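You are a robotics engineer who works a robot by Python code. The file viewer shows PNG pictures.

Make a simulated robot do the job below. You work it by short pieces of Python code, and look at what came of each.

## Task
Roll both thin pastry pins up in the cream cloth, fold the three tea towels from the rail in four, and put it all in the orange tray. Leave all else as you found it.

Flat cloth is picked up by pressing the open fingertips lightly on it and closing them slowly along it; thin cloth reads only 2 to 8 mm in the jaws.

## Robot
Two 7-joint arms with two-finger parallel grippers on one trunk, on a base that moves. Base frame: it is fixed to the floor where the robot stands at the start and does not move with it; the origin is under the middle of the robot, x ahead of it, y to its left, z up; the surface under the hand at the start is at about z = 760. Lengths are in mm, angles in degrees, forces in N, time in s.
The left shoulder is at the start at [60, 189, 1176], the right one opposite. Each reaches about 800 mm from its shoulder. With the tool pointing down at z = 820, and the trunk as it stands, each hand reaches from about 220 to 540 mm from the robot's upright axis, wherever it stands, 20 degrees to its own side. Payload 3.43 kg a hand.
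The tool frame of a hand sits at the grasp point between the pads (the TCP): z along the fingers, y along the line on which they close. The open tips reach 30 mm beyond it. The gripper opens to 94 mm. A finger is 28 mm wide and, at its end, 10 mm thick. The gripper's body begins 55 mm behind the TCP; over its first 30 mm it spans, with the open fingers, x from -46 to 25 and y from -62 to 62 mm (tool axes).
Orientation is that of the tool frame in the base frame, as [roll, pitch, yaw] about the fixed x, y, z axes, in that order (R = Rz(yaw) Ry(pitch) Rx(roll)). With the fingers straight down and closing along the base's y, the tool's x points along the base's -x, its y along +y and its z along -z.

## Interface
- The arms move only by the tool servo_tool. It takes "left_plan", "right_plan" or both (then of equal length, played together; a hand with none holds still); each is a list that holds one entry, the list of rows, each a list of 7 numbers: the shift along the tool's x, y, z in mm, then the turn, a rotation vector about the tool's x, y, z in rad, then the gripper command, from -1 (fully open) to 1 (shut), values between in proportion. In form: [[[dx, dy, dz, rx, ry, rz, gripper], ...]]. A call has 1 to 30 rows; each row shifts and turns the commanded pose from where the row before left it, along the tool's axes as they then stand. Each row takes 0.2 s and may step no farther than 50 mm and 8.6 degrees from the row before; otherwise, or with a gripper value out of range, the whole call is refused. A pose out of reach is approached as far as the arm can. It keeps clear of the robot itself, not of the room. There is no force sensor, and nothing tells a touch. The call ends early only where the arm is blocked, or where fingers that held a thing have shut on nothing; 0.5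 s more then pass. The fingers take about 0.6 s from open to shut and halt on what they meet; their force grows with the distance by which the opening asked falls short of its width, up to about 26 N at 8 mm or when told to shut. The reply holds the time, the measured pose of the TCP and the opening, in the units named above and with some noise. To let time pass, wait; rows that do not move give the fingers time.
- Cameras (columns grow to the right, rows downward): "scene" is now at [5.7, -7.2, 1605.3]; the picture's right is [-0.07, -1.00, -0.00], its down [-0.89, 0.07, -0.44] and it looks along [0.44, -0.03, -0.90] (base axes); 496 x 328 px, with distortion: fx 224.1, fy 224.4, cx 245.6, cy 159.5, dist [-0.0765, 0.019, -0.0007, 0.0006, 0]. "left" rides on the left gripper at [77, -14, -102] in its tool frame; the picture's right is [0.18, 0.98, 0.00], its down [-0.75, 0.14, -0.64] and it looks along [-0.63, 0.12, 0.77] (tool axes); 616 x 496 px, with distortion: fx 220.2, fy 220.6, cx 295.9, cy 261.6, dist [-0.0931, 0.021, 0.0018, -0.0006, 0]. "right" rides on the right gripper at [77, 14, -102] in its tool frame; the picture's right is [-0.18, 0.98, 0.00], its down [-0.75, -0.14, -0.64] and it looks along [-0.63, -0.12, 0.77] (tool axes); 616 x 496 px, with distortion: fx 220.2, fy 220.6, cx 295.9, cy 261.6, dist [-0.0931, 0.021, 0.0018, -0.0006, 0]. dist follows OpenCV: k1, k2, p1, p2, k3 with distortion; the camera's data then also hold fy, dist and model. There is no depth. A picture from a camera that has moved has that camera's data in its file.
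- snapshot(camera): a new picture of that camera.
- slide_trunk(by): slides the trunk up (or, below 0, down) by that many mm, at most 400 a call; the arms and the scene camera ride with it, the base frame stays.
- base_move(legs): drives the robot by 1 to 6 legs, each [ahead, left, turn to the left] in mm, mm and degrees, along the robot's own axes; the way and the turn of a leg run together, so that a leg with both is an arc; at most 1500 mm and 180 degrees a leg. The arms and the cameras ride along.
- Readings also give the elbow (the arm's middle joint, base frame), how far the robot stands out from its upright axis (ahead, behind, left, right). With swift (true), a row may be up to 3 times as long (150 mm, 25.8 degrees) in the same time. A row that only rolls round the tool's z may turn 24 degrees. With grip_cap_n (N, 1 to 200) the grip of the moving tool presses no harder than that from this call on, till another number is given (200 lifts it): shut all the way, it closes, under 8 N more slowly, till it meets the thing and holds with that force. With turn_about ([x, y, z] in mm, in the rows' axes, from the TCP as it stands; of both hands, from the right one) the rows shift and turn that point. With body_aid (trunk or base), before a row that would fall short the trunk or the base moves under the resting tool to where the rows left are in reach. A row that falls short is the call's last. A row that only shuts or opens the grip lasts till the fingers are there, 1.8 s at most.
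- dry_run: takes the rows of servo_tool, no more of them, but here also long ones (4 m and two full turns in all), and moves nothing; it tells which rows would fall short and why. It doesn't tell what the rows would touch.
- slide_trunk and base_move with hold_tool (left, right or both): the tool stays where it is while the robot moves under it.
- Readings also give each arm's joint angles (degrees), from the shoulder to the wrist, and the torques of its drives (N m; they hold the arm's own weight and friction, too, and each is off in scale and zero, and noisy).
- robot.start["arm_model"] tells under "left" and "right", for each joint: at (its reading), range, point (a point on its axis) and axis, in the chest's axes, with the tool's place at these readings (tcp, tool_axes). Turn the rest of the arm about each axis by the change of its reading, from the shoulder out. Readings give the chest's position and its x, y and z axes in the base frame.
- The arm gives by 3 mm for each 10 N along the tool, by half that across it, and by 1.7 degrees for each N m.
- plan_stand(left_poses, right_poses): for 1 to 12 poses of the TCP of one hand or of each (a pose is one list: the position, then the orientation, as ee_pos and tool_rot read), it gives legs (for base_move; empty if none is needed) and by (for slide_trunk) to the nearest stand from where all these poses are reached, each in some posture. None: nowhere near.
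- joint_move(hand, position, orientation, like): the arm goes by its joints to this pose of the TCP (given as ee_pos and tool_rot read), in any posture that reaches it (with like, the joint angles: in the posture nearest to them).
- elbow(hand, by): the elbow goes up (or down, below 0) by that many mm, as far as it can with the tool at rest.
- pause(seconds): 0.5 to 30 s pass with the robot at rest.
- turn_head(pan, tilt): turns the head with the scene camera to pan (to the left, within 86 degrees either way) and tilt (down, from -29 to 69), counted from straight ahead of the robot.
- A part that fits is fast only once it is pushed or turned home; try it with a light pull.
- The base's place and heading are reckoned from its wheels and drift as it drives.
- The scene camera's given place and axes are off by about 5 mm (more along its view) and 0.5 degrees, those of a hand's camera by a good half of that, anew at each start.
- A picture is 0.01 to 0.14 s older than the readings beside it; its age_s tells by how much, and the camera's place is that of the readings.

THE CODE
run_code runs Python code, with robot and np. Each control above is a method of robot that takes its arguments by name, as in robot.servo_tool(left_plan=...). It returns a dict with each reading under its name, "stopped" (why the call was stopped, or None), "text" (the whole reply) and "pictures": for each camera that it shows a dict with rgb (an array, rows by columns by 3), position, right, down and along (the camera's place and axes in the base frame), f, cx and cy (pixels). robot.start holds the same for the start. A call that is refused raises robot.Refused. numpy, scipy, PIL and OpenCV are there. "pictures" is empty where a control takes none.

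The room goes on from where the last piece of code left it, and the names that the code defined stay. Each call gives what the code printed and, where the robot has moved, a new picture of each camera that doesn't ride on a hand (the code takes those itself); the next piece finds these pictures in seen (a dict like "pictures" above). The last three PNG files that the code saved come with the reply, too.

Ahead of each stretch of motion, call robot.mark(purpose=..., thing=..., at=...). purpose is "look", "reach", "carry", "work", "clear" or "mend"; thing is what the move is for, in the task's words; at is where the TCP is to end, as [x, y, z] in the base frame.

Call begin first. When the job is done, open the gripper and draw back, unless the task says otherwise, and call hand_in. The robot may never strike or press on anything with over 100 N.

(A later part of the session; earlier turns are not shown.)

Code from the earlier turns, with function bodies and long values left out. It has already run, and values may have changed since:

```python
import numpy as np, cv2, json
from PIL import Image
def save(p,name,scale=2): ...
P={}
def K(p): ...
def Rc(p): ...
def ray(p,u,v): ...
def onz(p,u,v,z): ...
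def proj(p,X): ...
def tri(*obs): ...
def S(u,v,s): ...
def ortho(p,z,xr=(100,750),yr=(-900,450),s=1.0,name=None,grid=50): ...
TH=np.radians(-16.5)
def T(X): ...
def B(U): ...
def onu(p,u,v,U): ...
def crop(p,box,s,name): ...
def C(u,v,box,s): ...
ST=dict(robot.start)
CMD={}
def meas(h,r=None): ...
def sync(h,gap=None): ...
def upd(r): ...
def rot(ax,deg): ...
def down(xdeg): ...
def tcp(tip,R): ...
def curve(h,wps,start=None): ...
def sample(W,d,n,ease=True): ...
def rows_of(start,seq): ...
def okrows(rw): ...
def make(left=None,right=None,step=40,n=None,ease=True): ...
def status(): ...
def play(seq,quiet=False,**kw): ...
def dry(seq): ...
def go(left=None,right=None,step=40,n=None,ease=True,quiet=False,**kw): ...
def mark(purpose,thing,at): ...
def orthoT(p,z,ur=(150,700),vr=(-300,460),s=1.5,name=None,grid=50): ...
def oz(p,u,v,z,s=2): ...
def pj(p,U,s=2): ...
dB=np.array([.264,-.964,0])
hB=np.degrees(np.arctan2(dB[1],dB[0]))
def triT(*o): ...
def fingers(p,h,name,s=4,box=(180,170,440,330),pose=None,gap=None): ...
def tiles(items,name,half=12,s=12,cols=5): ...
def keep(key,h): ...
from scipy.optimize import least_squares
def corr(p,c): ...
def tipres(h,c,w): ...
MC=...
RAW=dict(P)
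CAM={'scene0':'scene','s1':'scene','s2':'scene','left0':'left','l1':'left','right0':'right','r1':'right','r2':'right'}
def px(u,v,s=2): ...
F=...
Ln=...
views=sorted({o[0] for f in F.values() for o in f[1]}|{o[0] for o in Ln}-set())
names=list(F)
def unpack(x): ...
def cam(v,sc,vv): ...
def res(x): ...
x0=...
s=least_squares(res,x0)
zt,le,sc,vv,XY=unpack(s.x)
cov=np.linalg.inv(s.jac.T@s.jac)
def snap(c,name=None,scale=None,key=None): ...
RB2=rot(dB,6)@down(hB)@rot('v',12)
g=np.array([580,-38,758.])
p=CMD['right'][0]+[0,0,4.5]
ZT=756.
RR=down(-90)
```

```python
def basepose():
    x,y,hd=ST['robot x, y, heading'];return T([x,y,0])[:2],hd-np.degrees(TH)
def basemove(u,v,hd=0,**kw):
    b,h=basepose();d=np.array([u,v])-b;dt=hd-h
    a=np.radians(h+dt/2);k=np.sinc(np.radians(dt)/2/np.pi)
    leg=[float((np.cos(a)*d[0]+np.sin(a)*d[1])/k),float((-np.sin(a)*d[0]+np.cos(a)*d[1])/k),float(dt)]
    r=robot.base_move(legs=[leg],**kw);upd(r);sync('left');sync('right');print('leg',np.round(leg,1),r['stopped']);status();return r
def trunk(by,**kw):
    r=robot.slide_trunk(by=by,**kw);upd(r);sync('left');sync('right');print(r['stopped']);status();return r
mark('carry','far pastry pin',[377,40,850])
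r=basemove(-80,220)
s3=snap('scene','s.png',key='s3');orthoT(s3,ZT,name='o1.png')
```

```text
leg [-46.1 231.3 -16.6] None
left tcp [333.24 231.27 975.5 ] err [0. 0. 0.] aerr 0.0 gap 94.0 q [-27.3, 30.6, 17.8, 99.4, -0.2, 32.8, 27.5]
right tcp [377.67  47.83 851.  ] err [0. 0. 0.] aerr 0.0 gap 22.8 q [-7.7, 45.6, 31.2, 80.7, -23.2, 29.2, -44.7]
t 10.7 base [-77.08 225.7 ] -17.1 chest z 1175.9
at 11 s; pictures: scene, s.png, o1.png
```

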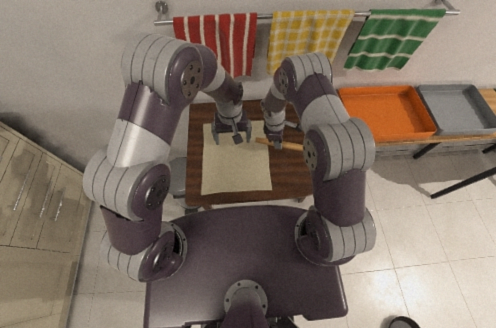

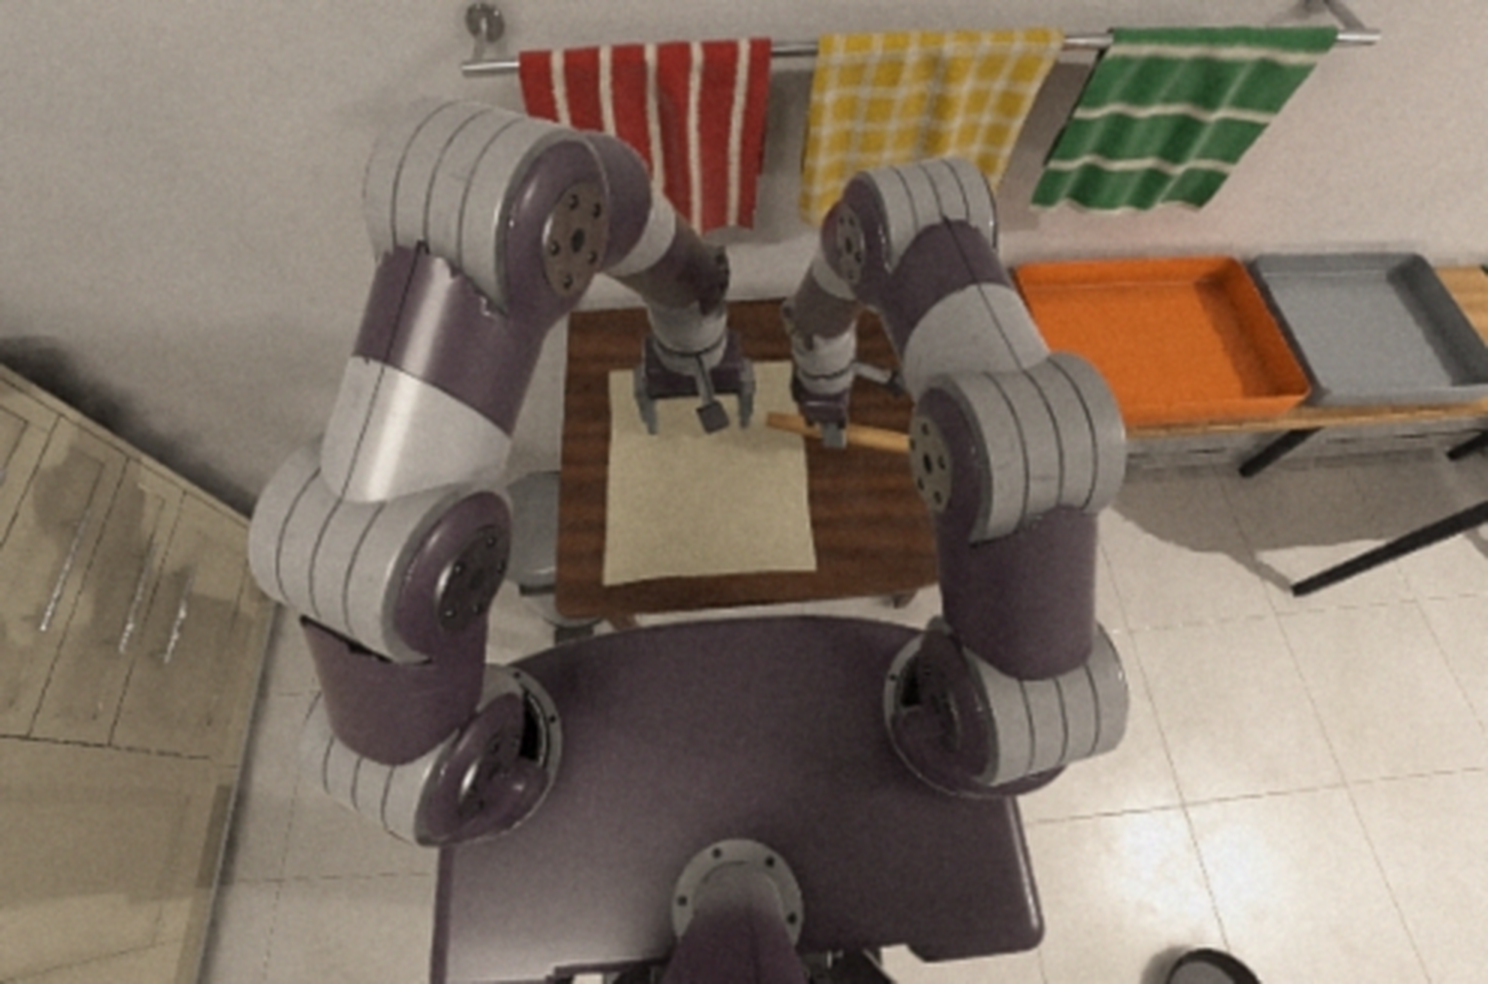

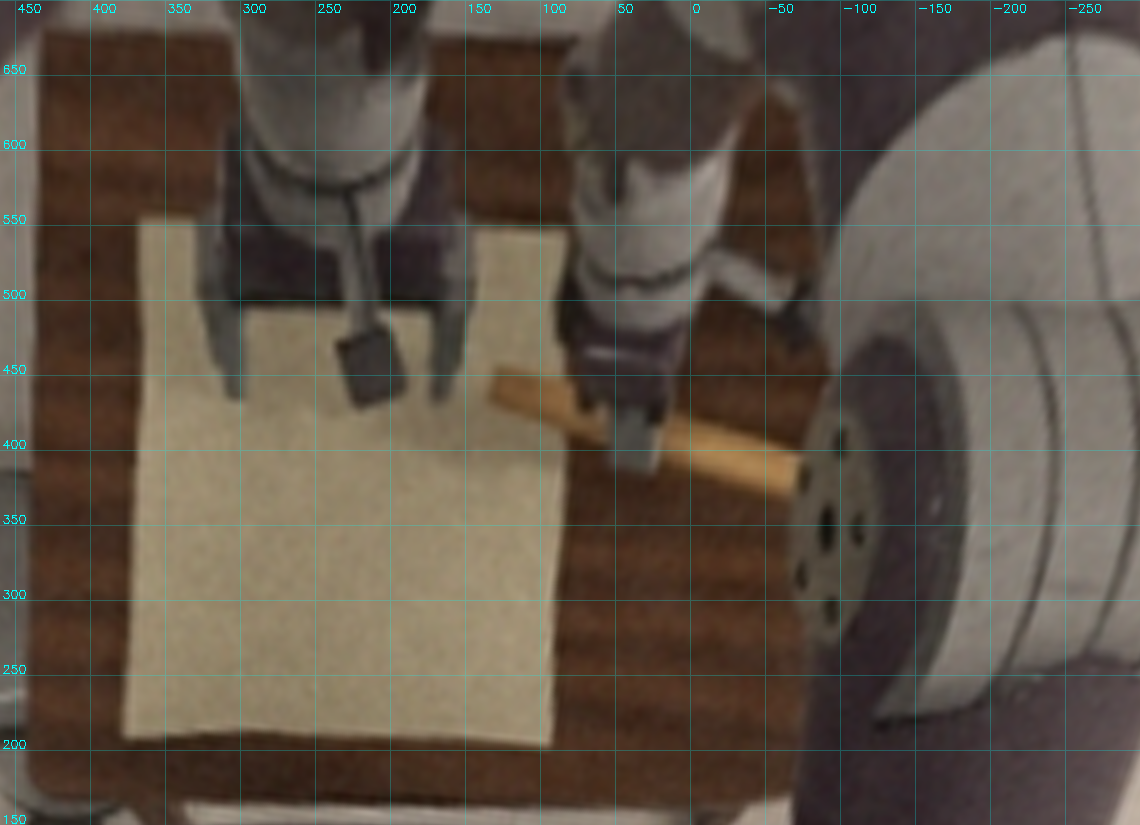

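```python
print('thing behind',[oz(s3,1210,975,z,3) for z in(0,150,300)],'pedal bin',[oz(s3,545,530,z,3) for z in(0,300)],'pedal',oz(s3,572,632,20,3))
Rp=down(-91.5)@rot('v',12)
RL=down(88.5);RR=down(-91.5)
tp=np.array([338,230,764.5])
seq=make(left=[((300,360,940),down(125),80),((255,430,890),RL,60)],right=[((355,150,845),None,0),(tcp(tp+[0,0,22],Rp),Rp,0)])
t=dry(seq)
if 'every row' in t:
    mark('carry','far pastry pin',tcp(tp,Rp));play(seq)
    l2=snap('left','l.png',key='l2');r6=snap('right','r.png',key='r6')
```

```text
thing behind [array([-503.8 , -707.34,    0.  ]), array([-464.14, -621.24,  150.  ]), array([-424.48, -535.14,  300.  ])] pedal bin [array([621.37, 667.37,   0.  ]), array([491.82, 584.37, 300.  ])] pedal [341.03 588.84  20.  ]
13 rows: every row is in reach
["left joints allow a turn about the tool's z of: [240.0, -360.0]", "right joints allow a turn about the tool's z of: [210.0, -130.0]"]
left tcp [253.9  432.21 890.2 ] err [-1.1   2.21  0.2 ] aerr 0.1 gap 59.0 q [3.5, 26.0, 35.3, 116.6, 2.1, 2.1, -96.5]
right tcp [337.29 238.   815.6 ] err [-0.87  1.76 -0.24] aerr 0.1 gap 22.8 q [-34.4, 54.5, 29.4, 72.5, -18.9, 31.9, -37.9]
t 14.8 base [-77.07 226.02] -17.1 chest z 1176.0
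at 15 s; pictures: scene, l.png, r.png
```

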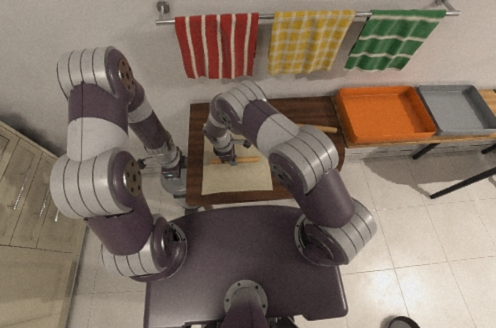

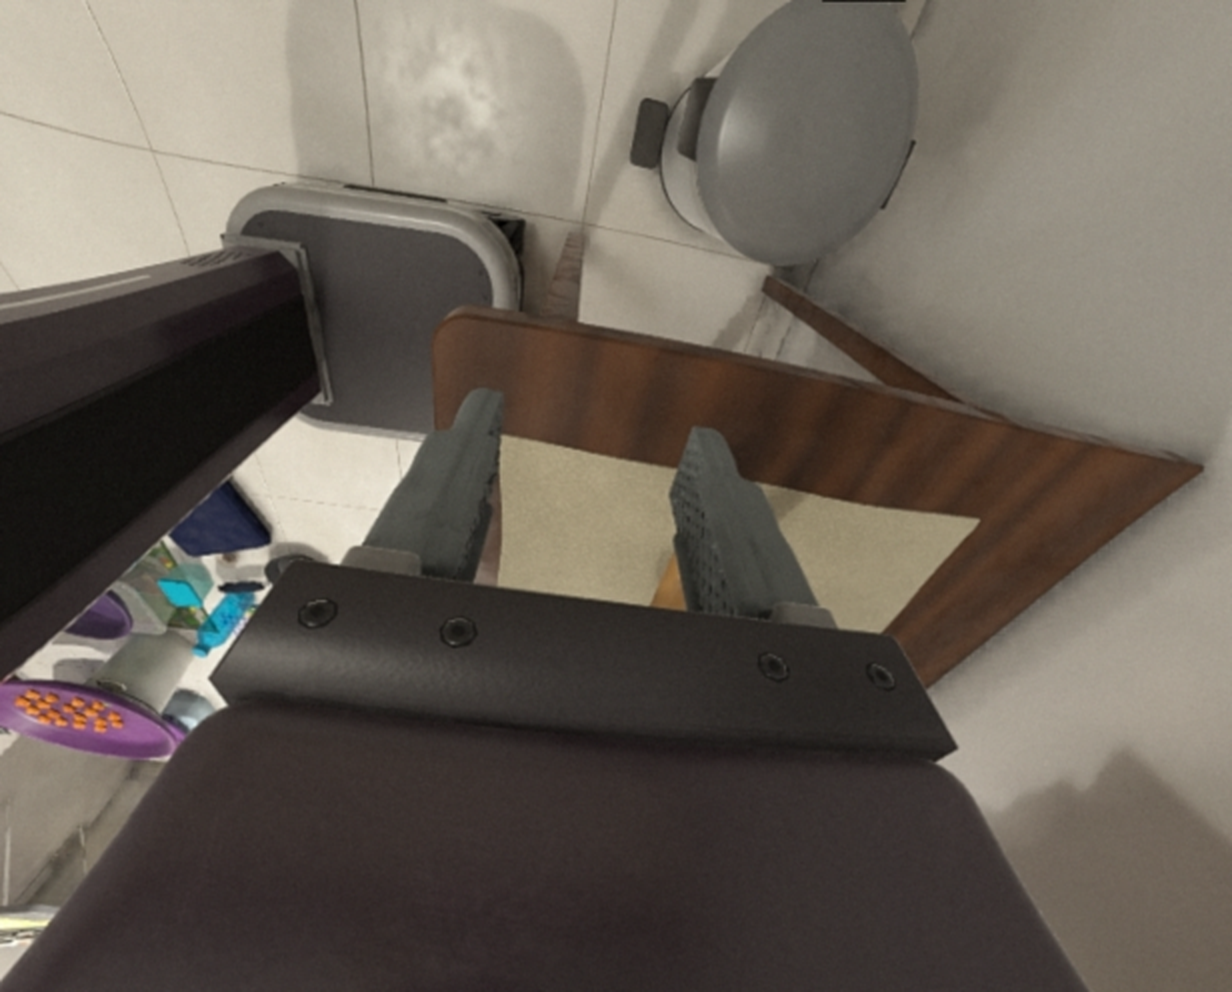

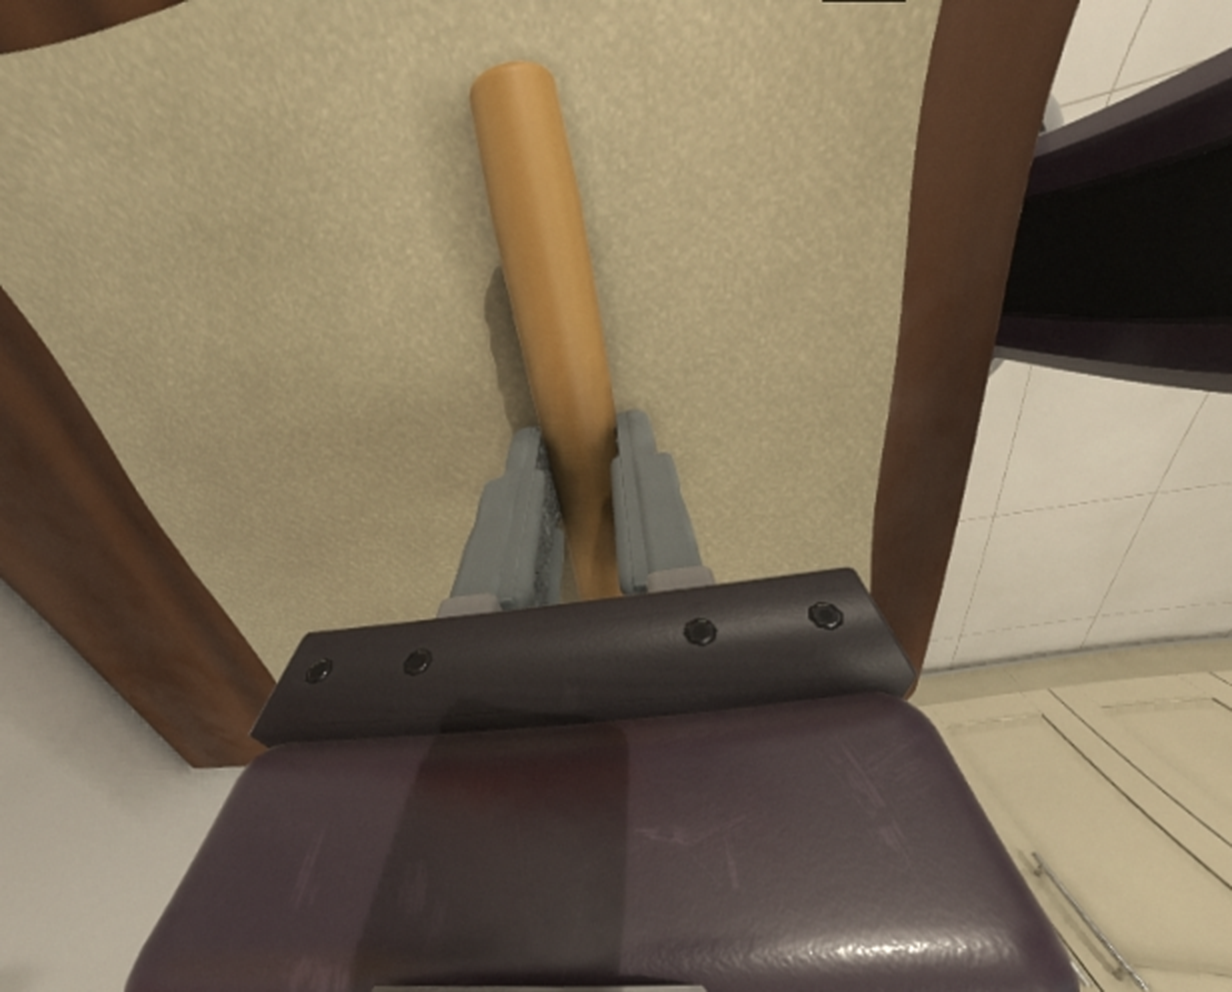

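```python
s4=snap('scene',key='s4')
print('pin right end',oz(r6,514,80,790),'cloth right edge',oz(r6,185,1,ZT+1),oz(r6,2,52,ZT+1),'near edge',oz(r6,938,3,ZT+1),oz(r6,895,400,ZT+1),oz(r6,871,560,ZT+1))
print('cloth left edge',oz(l2,503,435,ZT+1),oz(l2,670,466,ZT+1),oz(l2,980,520,ZT+1),'near',oz(l2,499,580,ZT+1))
orthoT(s4,790,(150,700),(-100,460),2,'o1.png')
crop(s4,(160,0,460,95),5,'c1.png')
```

```text
pin right end [334.28 128.78 790.  ] cloth right edge [428.75  77.16 757.  ] [491.02  76.89 757.  ] near edge [214.15 124.93 757.  ] [216.79 239.49 757.  ] [220.3  314.37 757.  ]
cloth left edge [211.26 372.94 757.  ] [313.23 368.   757.  ] [548.62 364.04 757.  ] near [212.37 247.72 757.  ]
at 15 s; pictures: o1.png, c1.png
```

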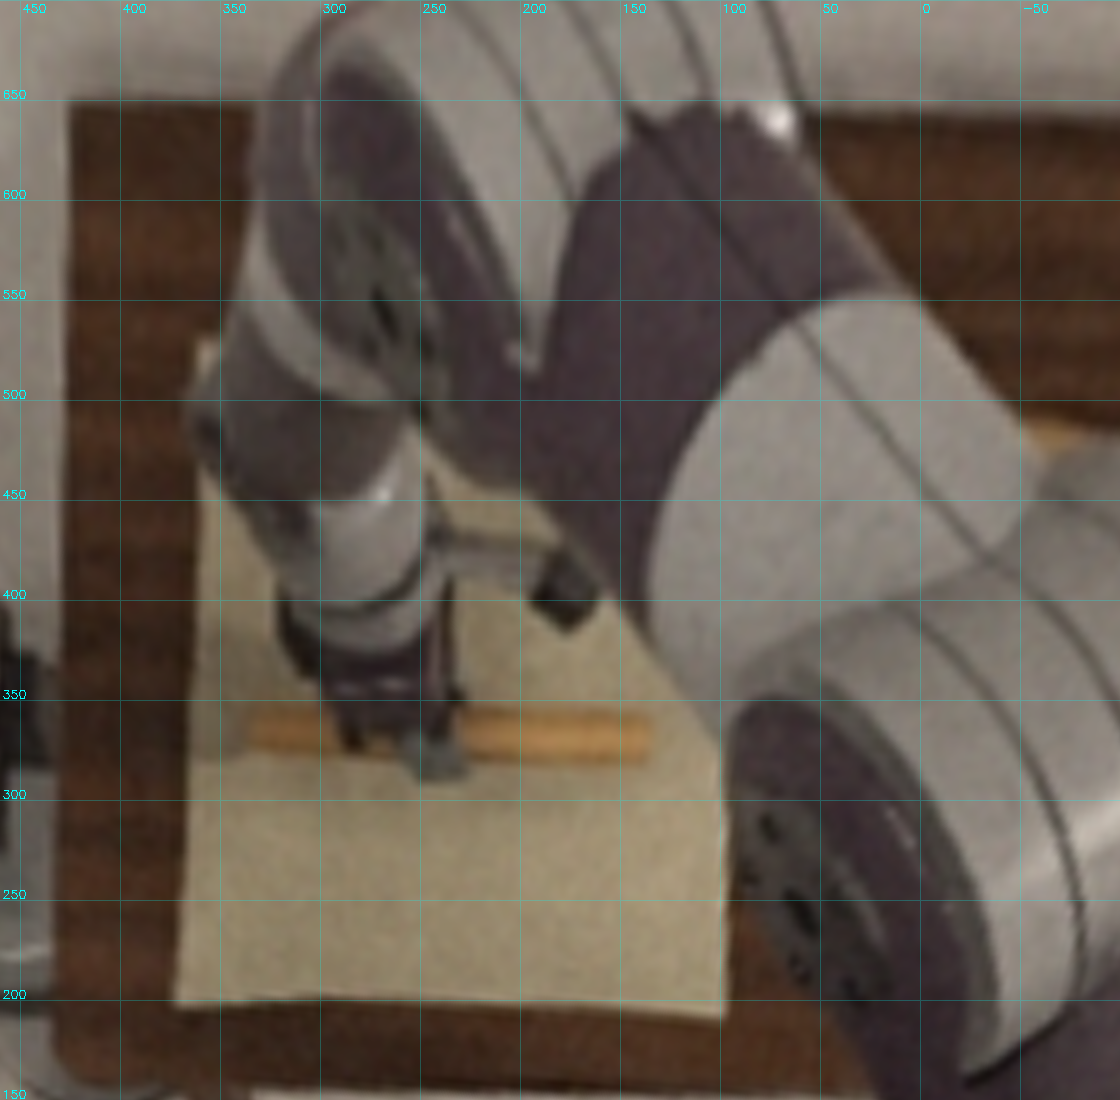

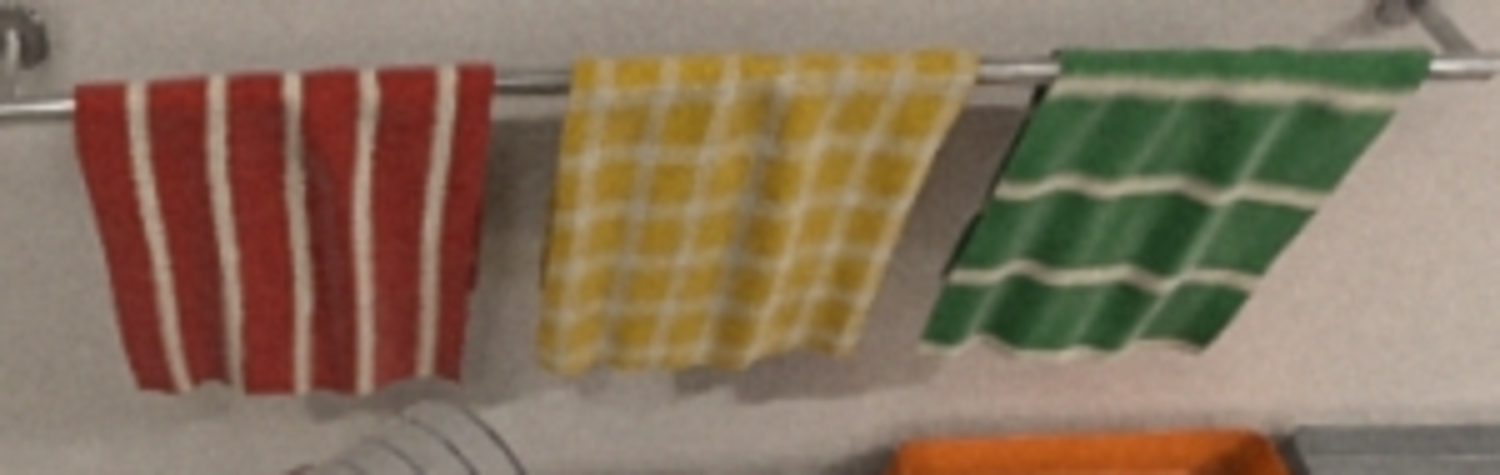

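```python
tp=np.array([342,222,764.5])
go(right=[(tcp(tp,Rp),Rp,0)],n=2)
mark('clear','far pastry pin',tcp(tp,Rp)+[0,0,40])
go(right=[(None,None,38)],n=2,quiet=True)
pinA=np.array([482,-140,768.]);RA=down(np.degrees(np.arctan2(-.982,-.187)))
mark('reach','near pastry pin',tcp(pinA,RA))
go(right=[(tcp(tp,Rp)+[0,0,32],None,40),((400,80,860),RR,48),(tcp(pinA+[0,0,50],RA),RA,50)])
r7=snap('right','r.png',key='r7');orthoT(r7,768,(400,600),(-280,50),3,'o1.png')
s5=snap('scene',key='s5');orthoT(s5,768,(150,700),(-100,460),2,'o2.png')
```

```text
["right joints allow a turn about the tool's z of: [210.0, -130.0]"]
left tcp [253.79 431.87 890.6 ] err [-1.21  1.87  0.6 ] aerr 0.1 gap 59.0 q [3.5, 25.8, 35.3, 116.6, 2.3, 2.2, -96.7]
right tcp [341.29 229.79 793.4 ] err [-0.87  1.56 -0.44] aerr 0.1 gap 22.8 q [-33.2, 58.2, 29.4, 70.0, -19.9, 30.7, -38.0]
t 15.6 base [-77.07 226.02] -17.1 chest z 1176.0
["right joints allow a turn about the tool's z of: [210.0, -130.0]"]
["right joints allow a turn about the tool's z of: [270.0, -70.0]"]
left tcp [253.6  430.77 890.7 ] err [-1.4   0.77  0.7 ] aerr 0.1 gap 59.0 q [3.5, 25.7, 35.4, 116.7, 2.4, 2.1, -96.8]
right tcp [ 481.25 -137.79  849.5 ] err [-0.75  2.21  1.5 ] aerr 0.3 gap 50.9 q [18.9, 69.8, 12.7, 51.1, -0.4, 46.3, -98.2]
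t 19.8 base [-77.07 226.02] -17.1 chest z 1176.0
at 20 s; pictures: scene, r.png, o1.png, o2.png
```

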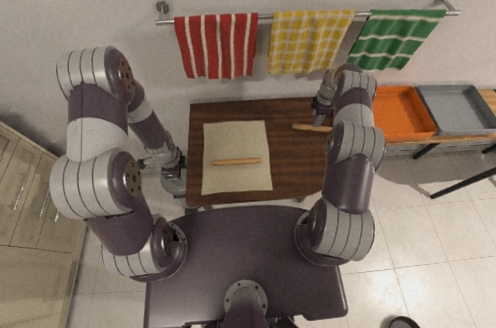

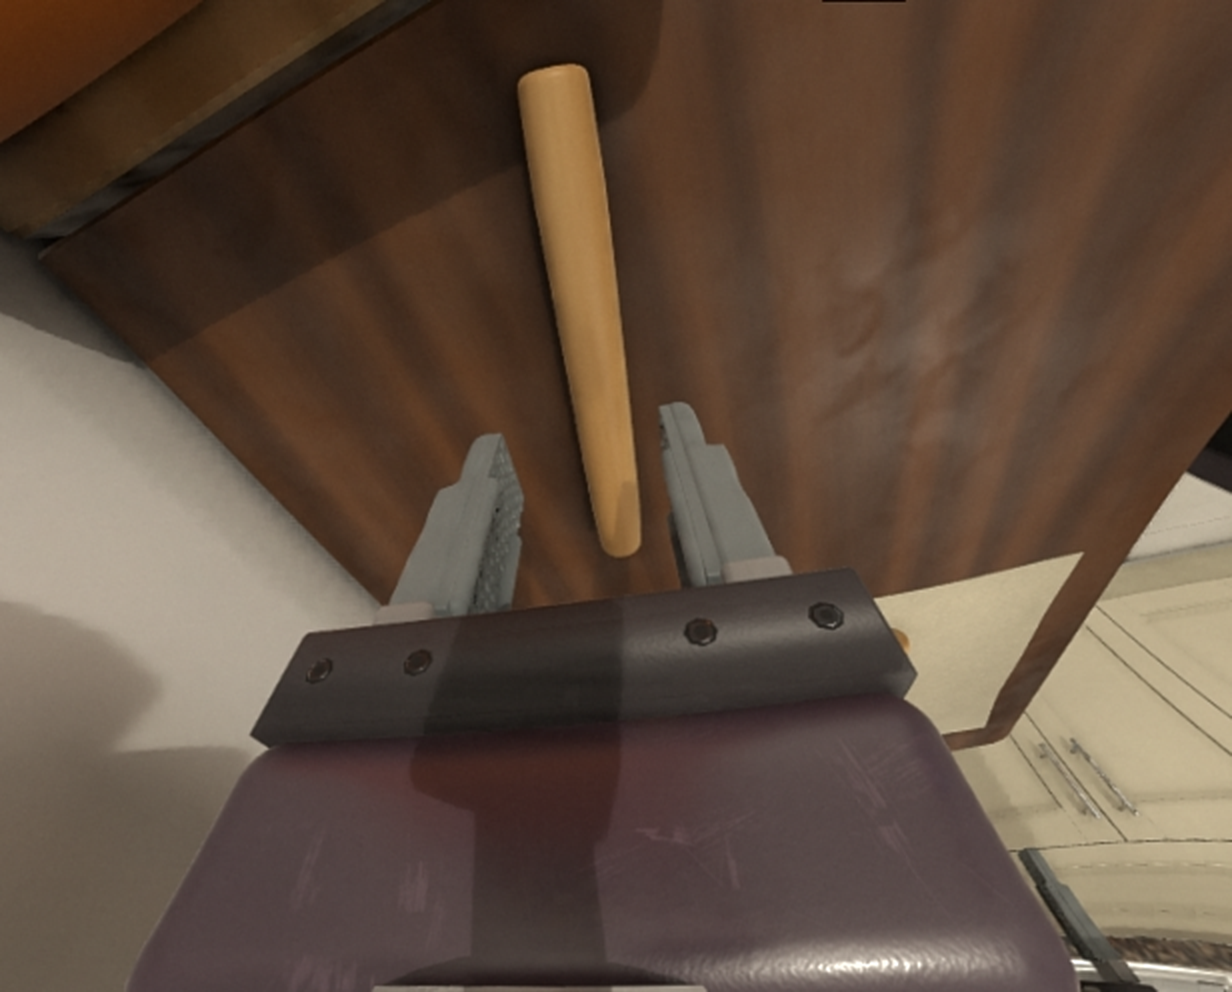

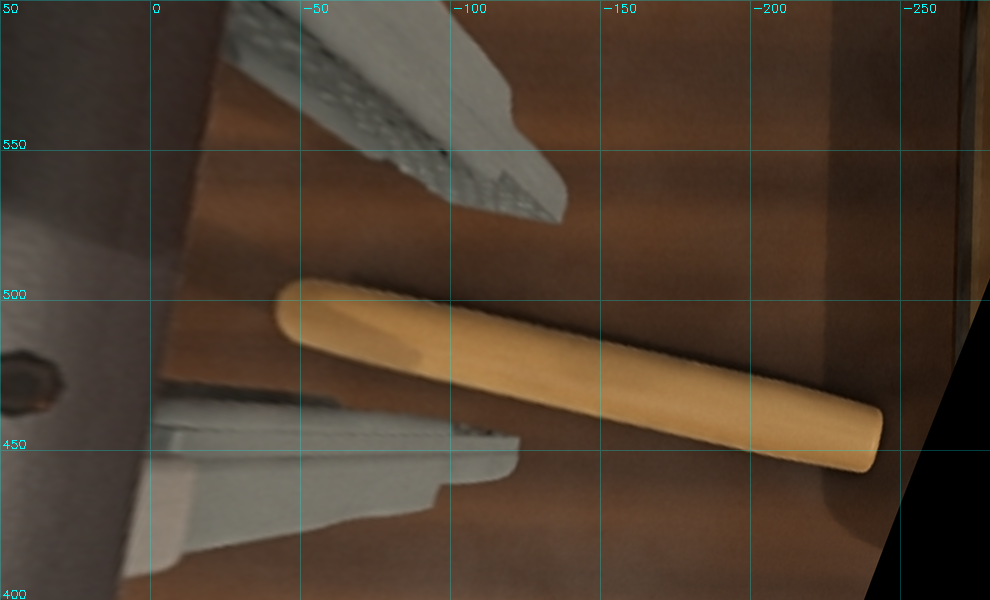

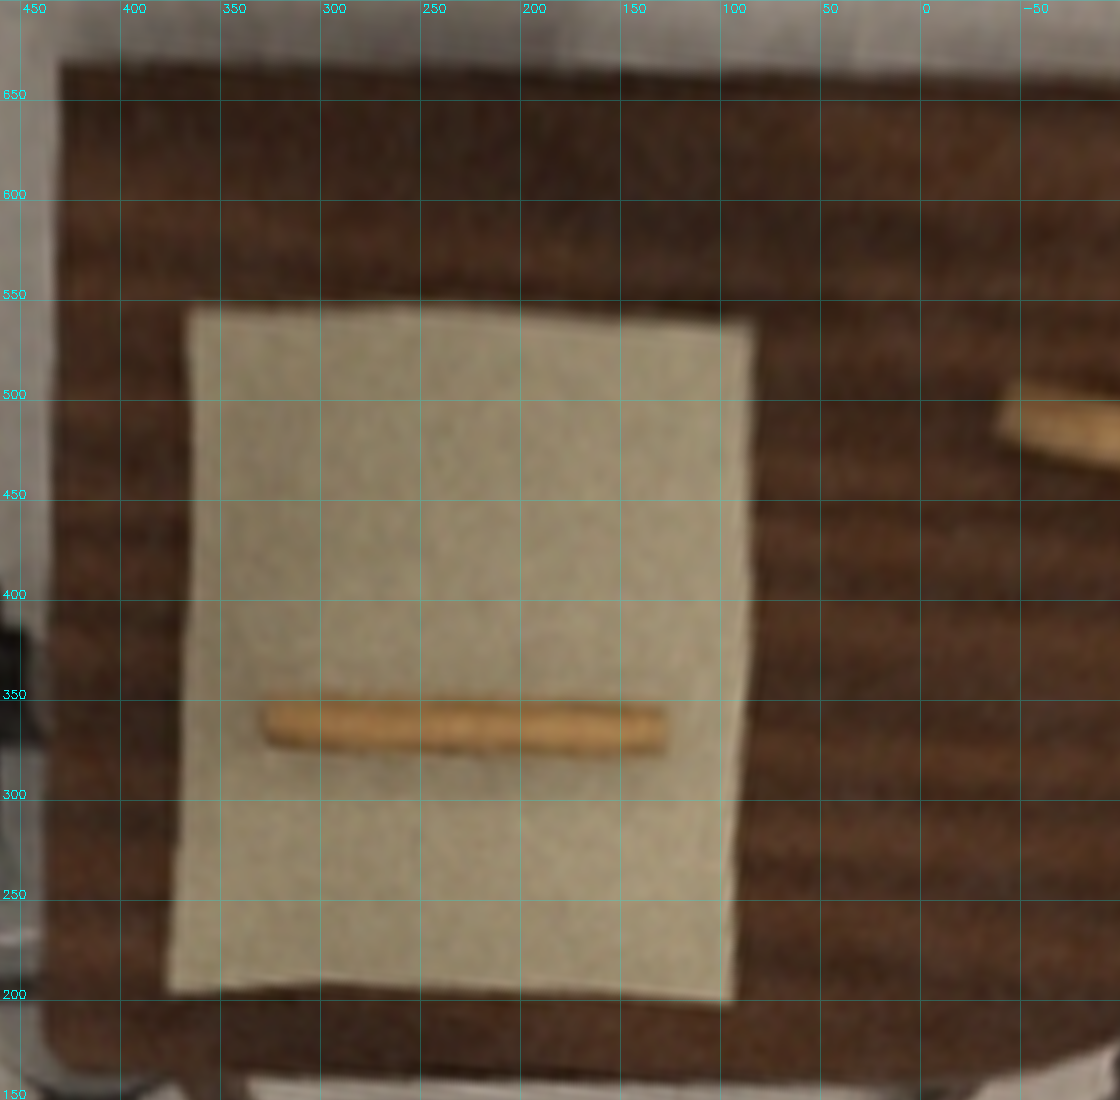

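```python
RA=down(-102.3);g=np.array([475.5,-146,760.])
go(right=[(tcp(g+[0,0,25],RA),RA,46),(tcp(g,RA),RA,44)],step=25)
zg=meas('right')[0][2]
go(right=[(None,None,0)],n=1)
if 18<ST['right_finger_gap']<30:
    tp=np.array([304,223,zg-30+2.5])
    mark('carry','near pastry pin',tcp(tp,RR))
    go(right=[(tcp(g+[-5,5,35],RA),None,0),((385,50,850),RR,0),(tcp(tp+[0,-3,32],RR),RR,0)])
    r8=snap('right','r.png',key='r8')
    s6=snap('scene',key='s6');orthoT(s6,800,(150,700),(-100,460),2,'o2.png')
    print('A right end',oz(r8,520,60,800))
```

```text
["right joints allow a turn about the tool's z of: [270.0, -70.0]"]
left tcp [253.5  430.74 890.8 ] err [-1.5   0.74  0.8 ] aerr 0.1 gap 59.0 q [3.5, 25.7, 35.4, 116.7, 2.5, 2.1, -96.9]
right tcp [ 474.25 -144.77  791.  ] err [-1.25  1.23  1.  ] aerr 0.2 gap 43.9 q [19.9, 79.3, 11.9, 44.9, -0.2, 44.0, -97.8]
t 21.1 base [-77.07 226.02] -17.1 chest z 1176.0
["right joints allow a turn about the tool's z of: [270.0, -70.0]"]
left tcp [253.5  430.74 890.7 ] err [-1.5   0.74  0.7 ] aerr 0.1 gap 59.0 q [3.5, 25.7, 35.4, 116.6, 2.5, 2.1, -96.9]
right tcp [ 474.3  -144.23  790.8 ] err [-1.2   1.77  0.8 ] aerr 0.1 gap 22.8 q [19.8, 79.2, 11.9, 44.9, -0.1, 43.9, -97.9]
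t 22.1 base [-77.07 226.02] -17.1 chest z 1176.0
["right joints allow a turn about the tool's z of: [230.0, -110.0]"]
left tcp [253.55 432.   890.6 ] err [-1.45  2.    0.6 ] aerr 0.1 gap 59.0 q [3.5, 25.8, 35.4, 116.6, 2.4, 2.2, -96.8]
right tcp [303.6  222.18 825.1 ] err [-0.4   2.18 -0.4 ] aerr 0.3 gap 22.8 q [-29.9, 43.8, 36.1, 86.1, -0.8, 14.1, -58.2]
t 25.5 base [-77.07 226.02] -17.1 chest z 1176.0
A right end [296.09 121.59 800.  ]
at 26 s; pictures: scene, r.png, o2.png
```

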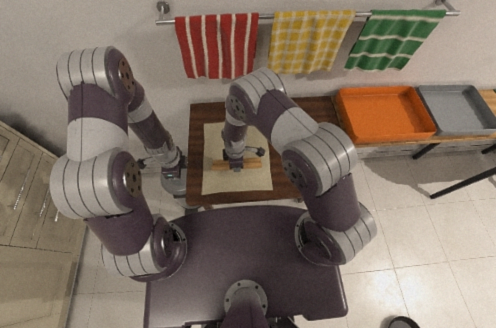

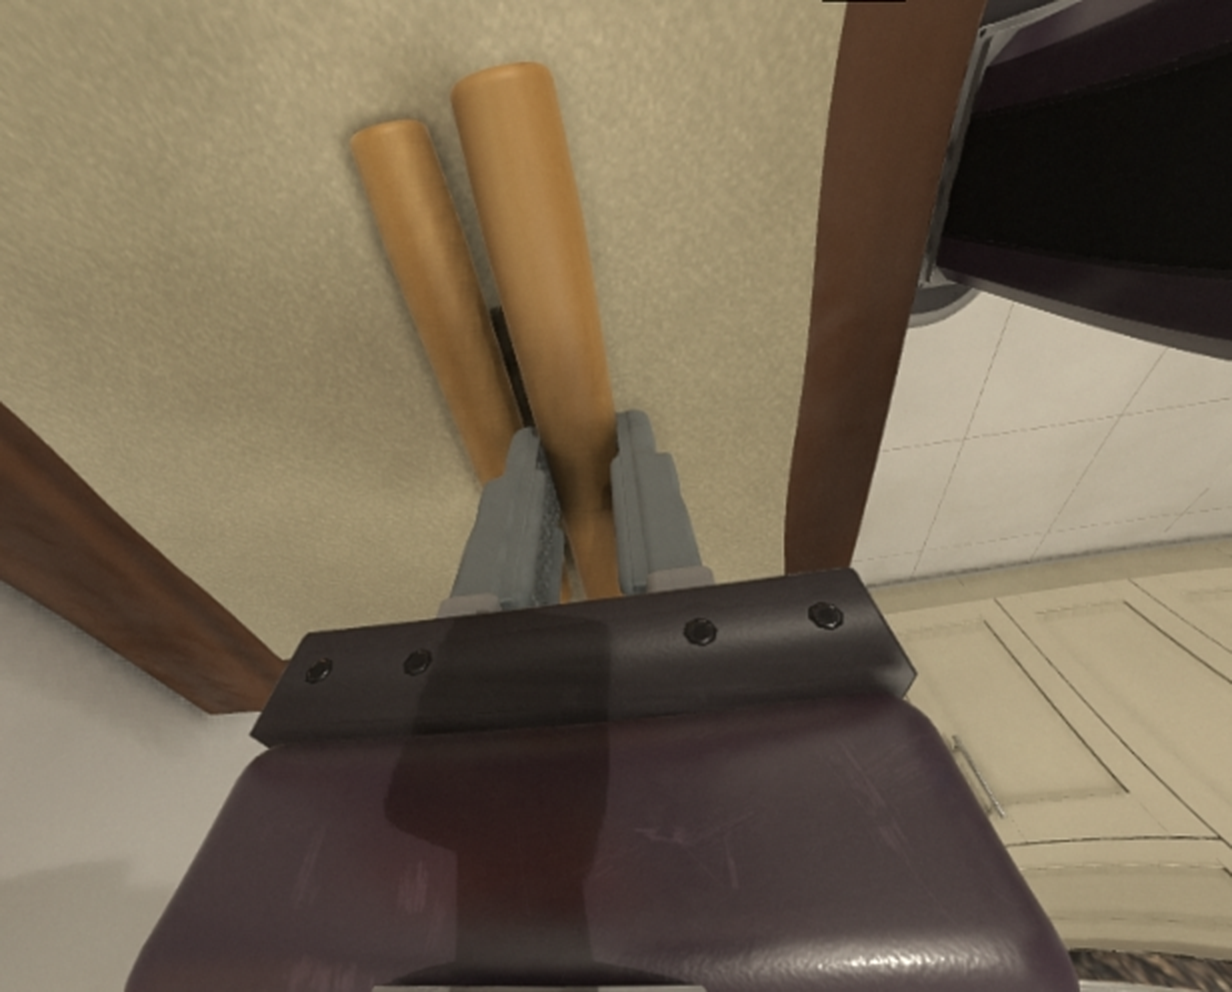

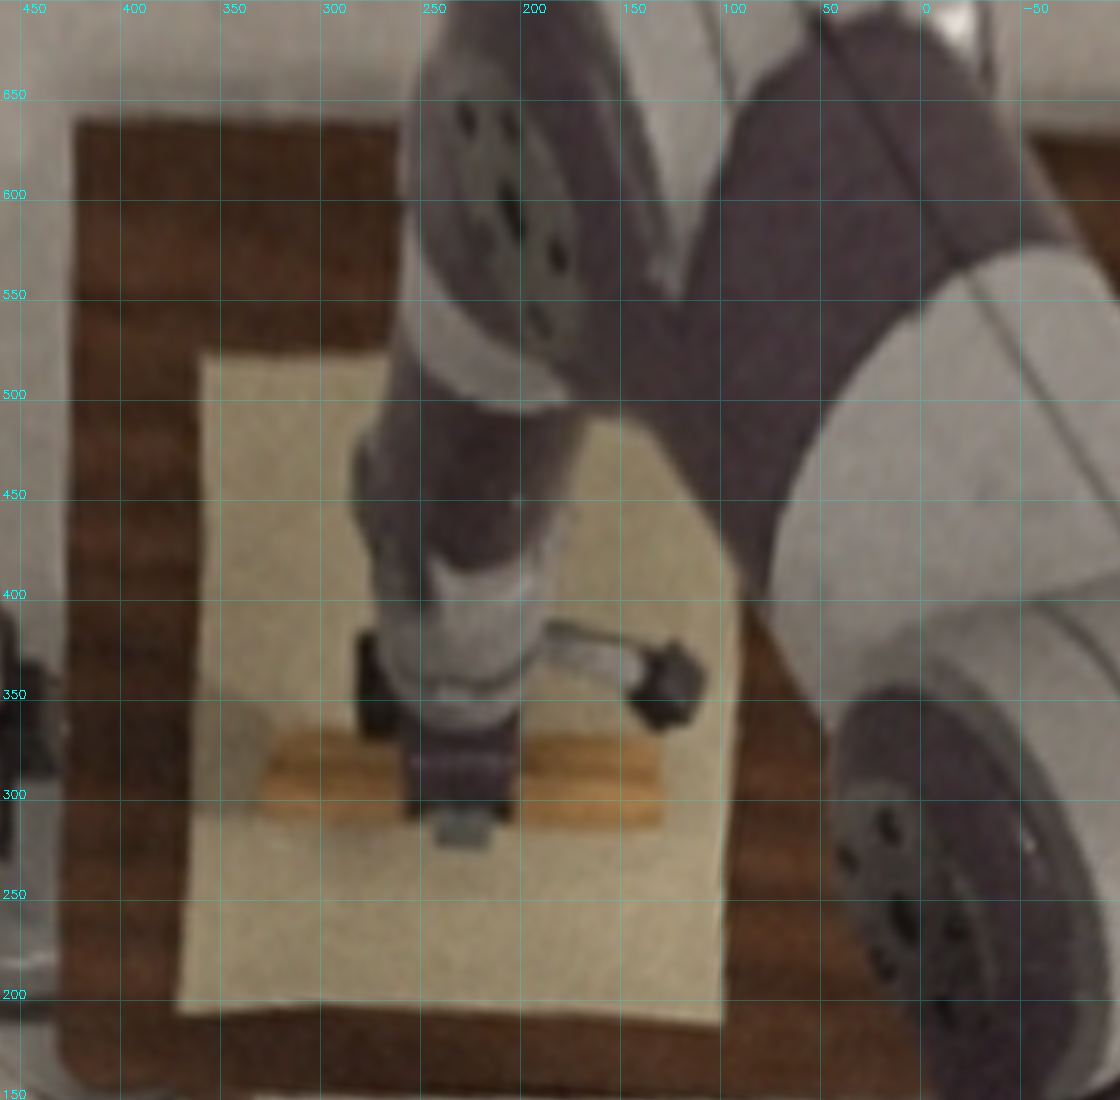

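```python
print('B end',oz(r8,390,135,770),'B mid',oz(r8,470,370,770))
tp=np.array([304,219,zg-30+2.5])
go(right=[(tcp(tp,RR),RR,0)],n=3,quiet=True)
mark('clear','near pastry pin',tcp(tp,RR)+[0,0,35])
go(right=[(None,None,30)],n=2,quiet=True)
pl=np.array([240,313,790.]);pr=np.array([239,143,790.])
mark('reach','near edge of the cream cloth',tcp([239,143,757],RR))
go(right=[(tcp(tp,RR)+[0,0,32],None,30),((265,175,832),RR,40),(tcp(pr,RR),RR,46)],left=[((252,405,872),RL,56),((245,345,838),RL,50),(tcp(pl,RL),RL,46)],step=35)
l3=snap('left','l.png',key='l3');r9=snap('right','r.png',key='r9')
a=orthoT(l3,757,(170,400),(60,400),2.5,grid=20);b=orthoT(r9,757,(170,400),(60,400),2.5,grid=20);Image.fromarray(np.vstack([a,b])).save('o1.png')
```

```text
B end [338.35 122.32 770.  ] B mid [340.91 191.66 770.  ]
["right joints allow a turn about the tool's z of: [230.0, -110.0]"]
["right joints allow a turn about the tool's z of: [230.0, -110.0]"]
["left joints allow a turn about the tool's z of: [260.0, -360.0]", "right joints allow a turn about the tool's z of: [230.0, -270.0]"]
left tcp [237.86 314.19 821.1 ] err [-2.14  1.19  1.1 ] aerr 0.1 gap 47.0 q [-21.5, 31.8, 50.6, 98.7, 0.4, -1.2, -69.8]
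right tcp [238.15 144.91 820.  ] err [-0.85  1.91  0.  ] aerr 0.4 gap 47.0 q [-22.8, 28.5, 56.5, 93.8, -11.0, 1.0, -55.0]
t 29.6 base [-77.16 225.99] -17.1 chest z 1175.8
at 30 s; pictures: scene, l.png, r.png, o1.png
```

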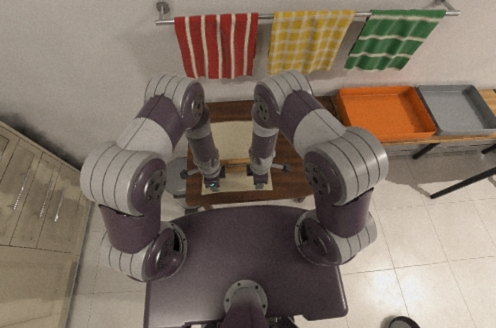

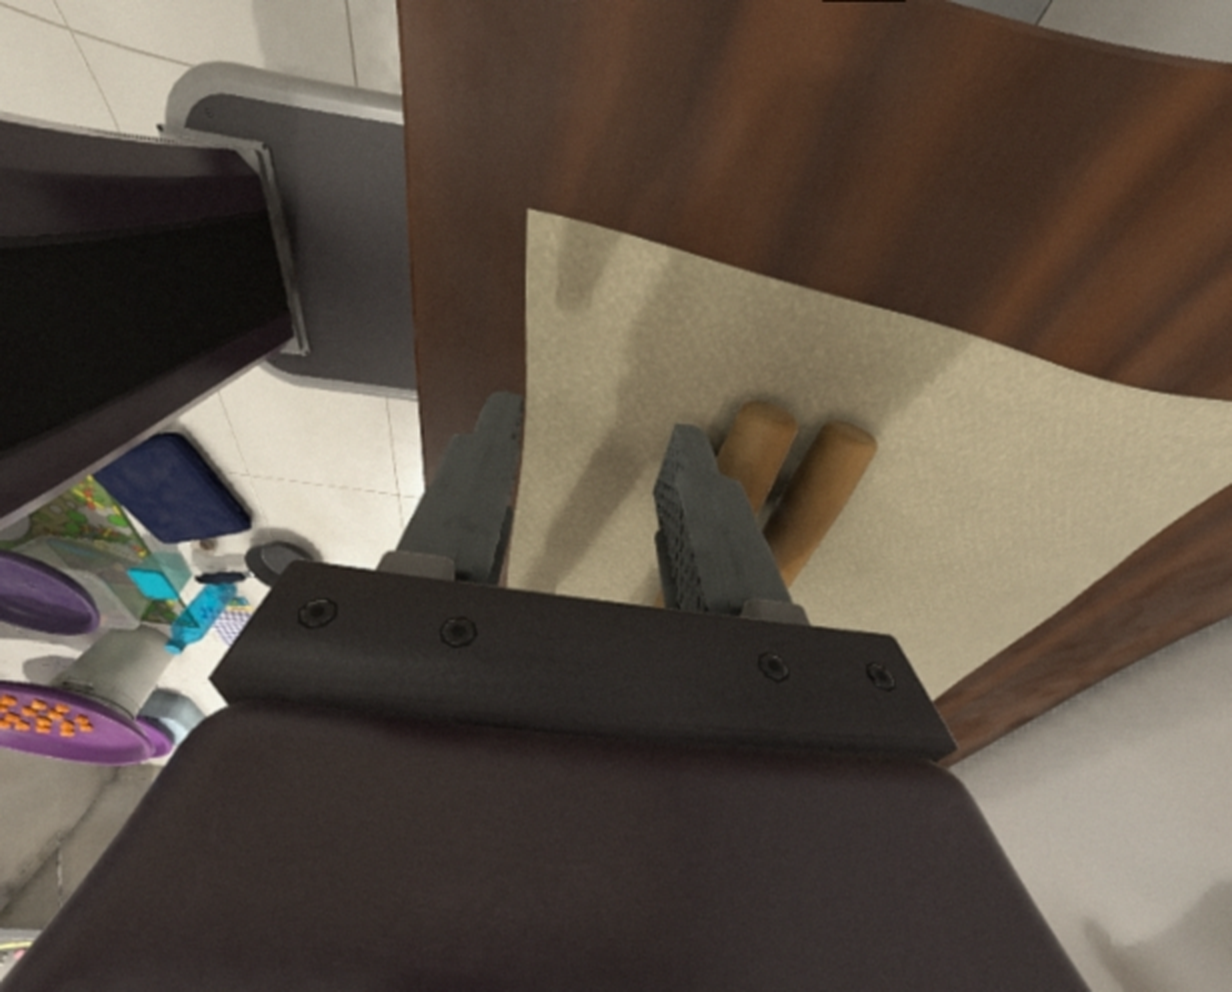

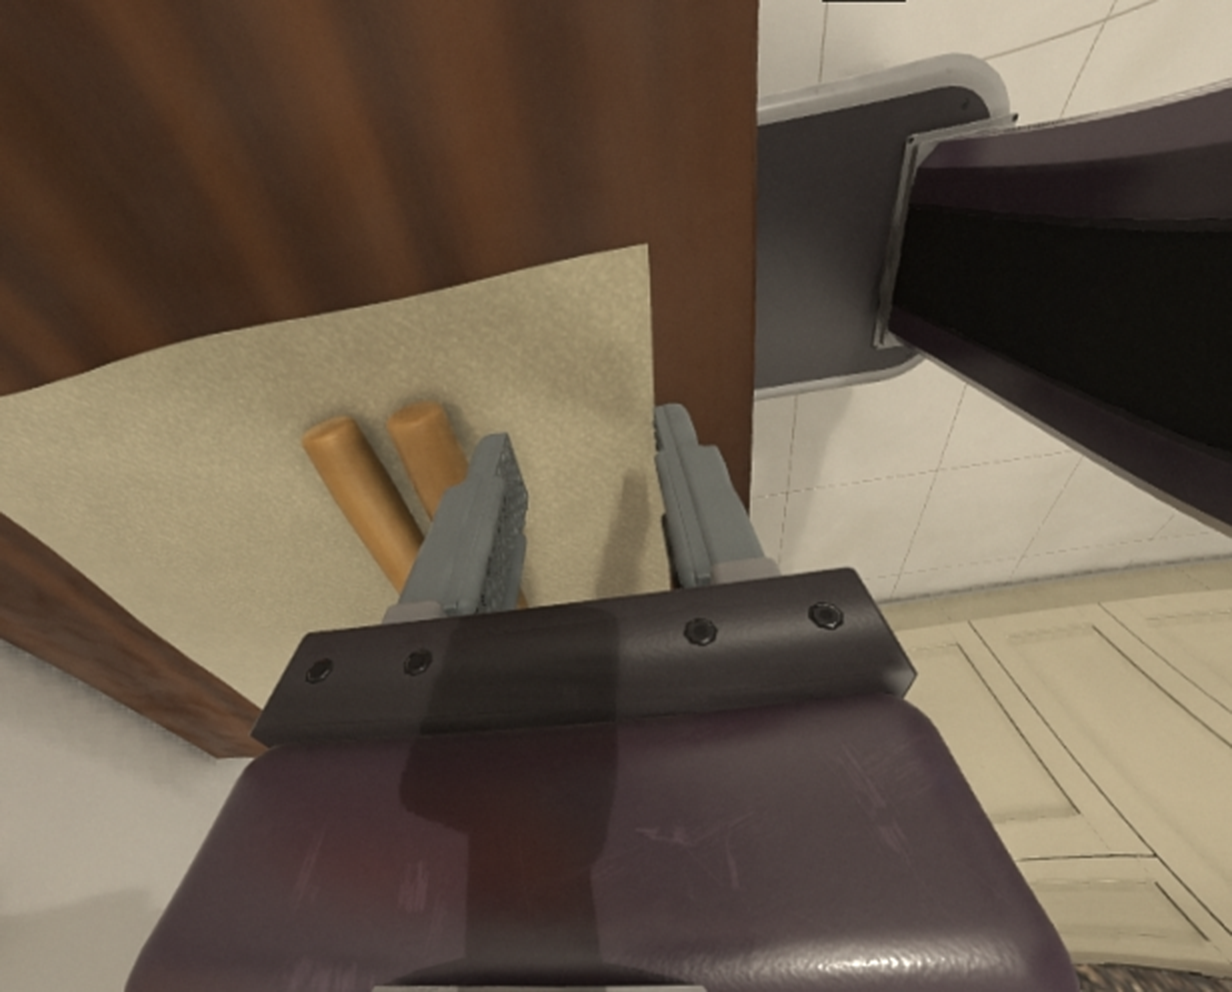

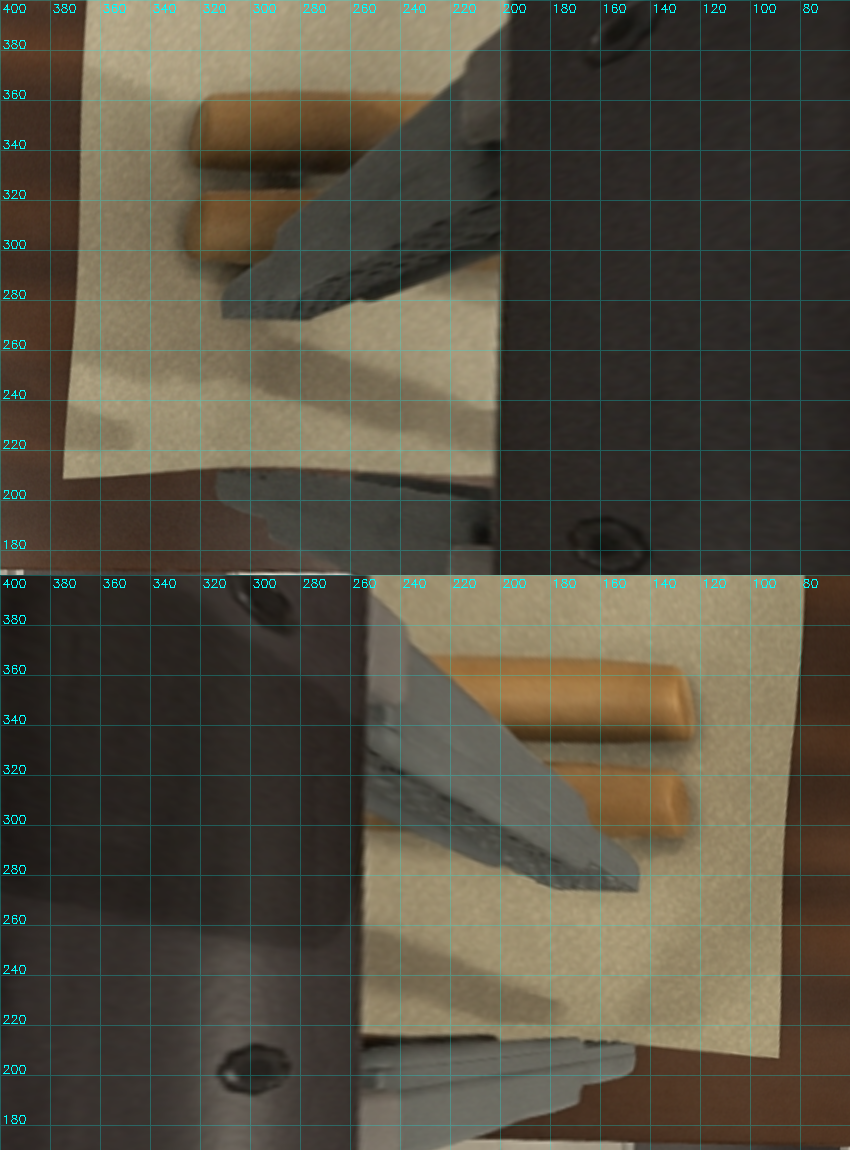

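```python
print(ST['left_joint torques'],ST['right_joint torques'])
go(left=[(tcp([242,313,762],RL),RL,46),(tcp([242,313,754.5],RL),RL,46)],right=[(tcp([241,143,763],RR),RR,46),(tcp([241,143,755.5],RR),RR,46)],step=10)
print(ST['left_joint torques'],ST['right_joint torques'])
def both(name='h.png',box=(120,90,500,330),s=3,key=None):
    l=snap('left');r=snap('right');ims=[]
    if key: P[key+'l']=l;P[key+'r']=r
    for p in(l,r):
        im=Image.fromarray(np.asarray(p['rgb']).astype(np.uint8)).crop(box);ims.append(np.array(im.resize((int(im.width*s),int(im.height*s)),Image.BICUBIC)))
    Image.fromarray(np.vstack(ims)).save(name);return l,r
l,r=both()
```

```text
[0.57, -14.38, -10.33, -1.8, 0.15, -0.2, -0.12] [-1.62, -11.64, -5.42, -0.11, 0.2, -0.08, 0.12]
["left joints allow a turn about the tool's z of: [260.0, -360.0]", "right joints allow a turn about the tool's z of: [230.0, -270.0]"]
left tcp [240.44 313.92 789.9 ] err [-1.56  0.92  5.4 ] aerr 0.2 gap 46.0 q [-21.2, 40.6, 47.8, 95.5, -1.0, -3.7, -68.6]
right tcp [239.   144.85 789.1 ] err [-2.    1.85  3.6 ] aerr 0.1 gap 45.8 q [-22.4, 34.7, 58.3, 87.2, -12.1, -0.1, -54.4]
t 31.3 base [-77.16 225.99] -17.1 chest z 1176.6
[0.08, -9.87, -5.78, -1.83, 0.16, -0.71, -0.16] [-1.27, -8.59, -3.37, -0.57, 0.06, -0.23, 0.2]
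at 31 s; pictures: scene, h.png
```

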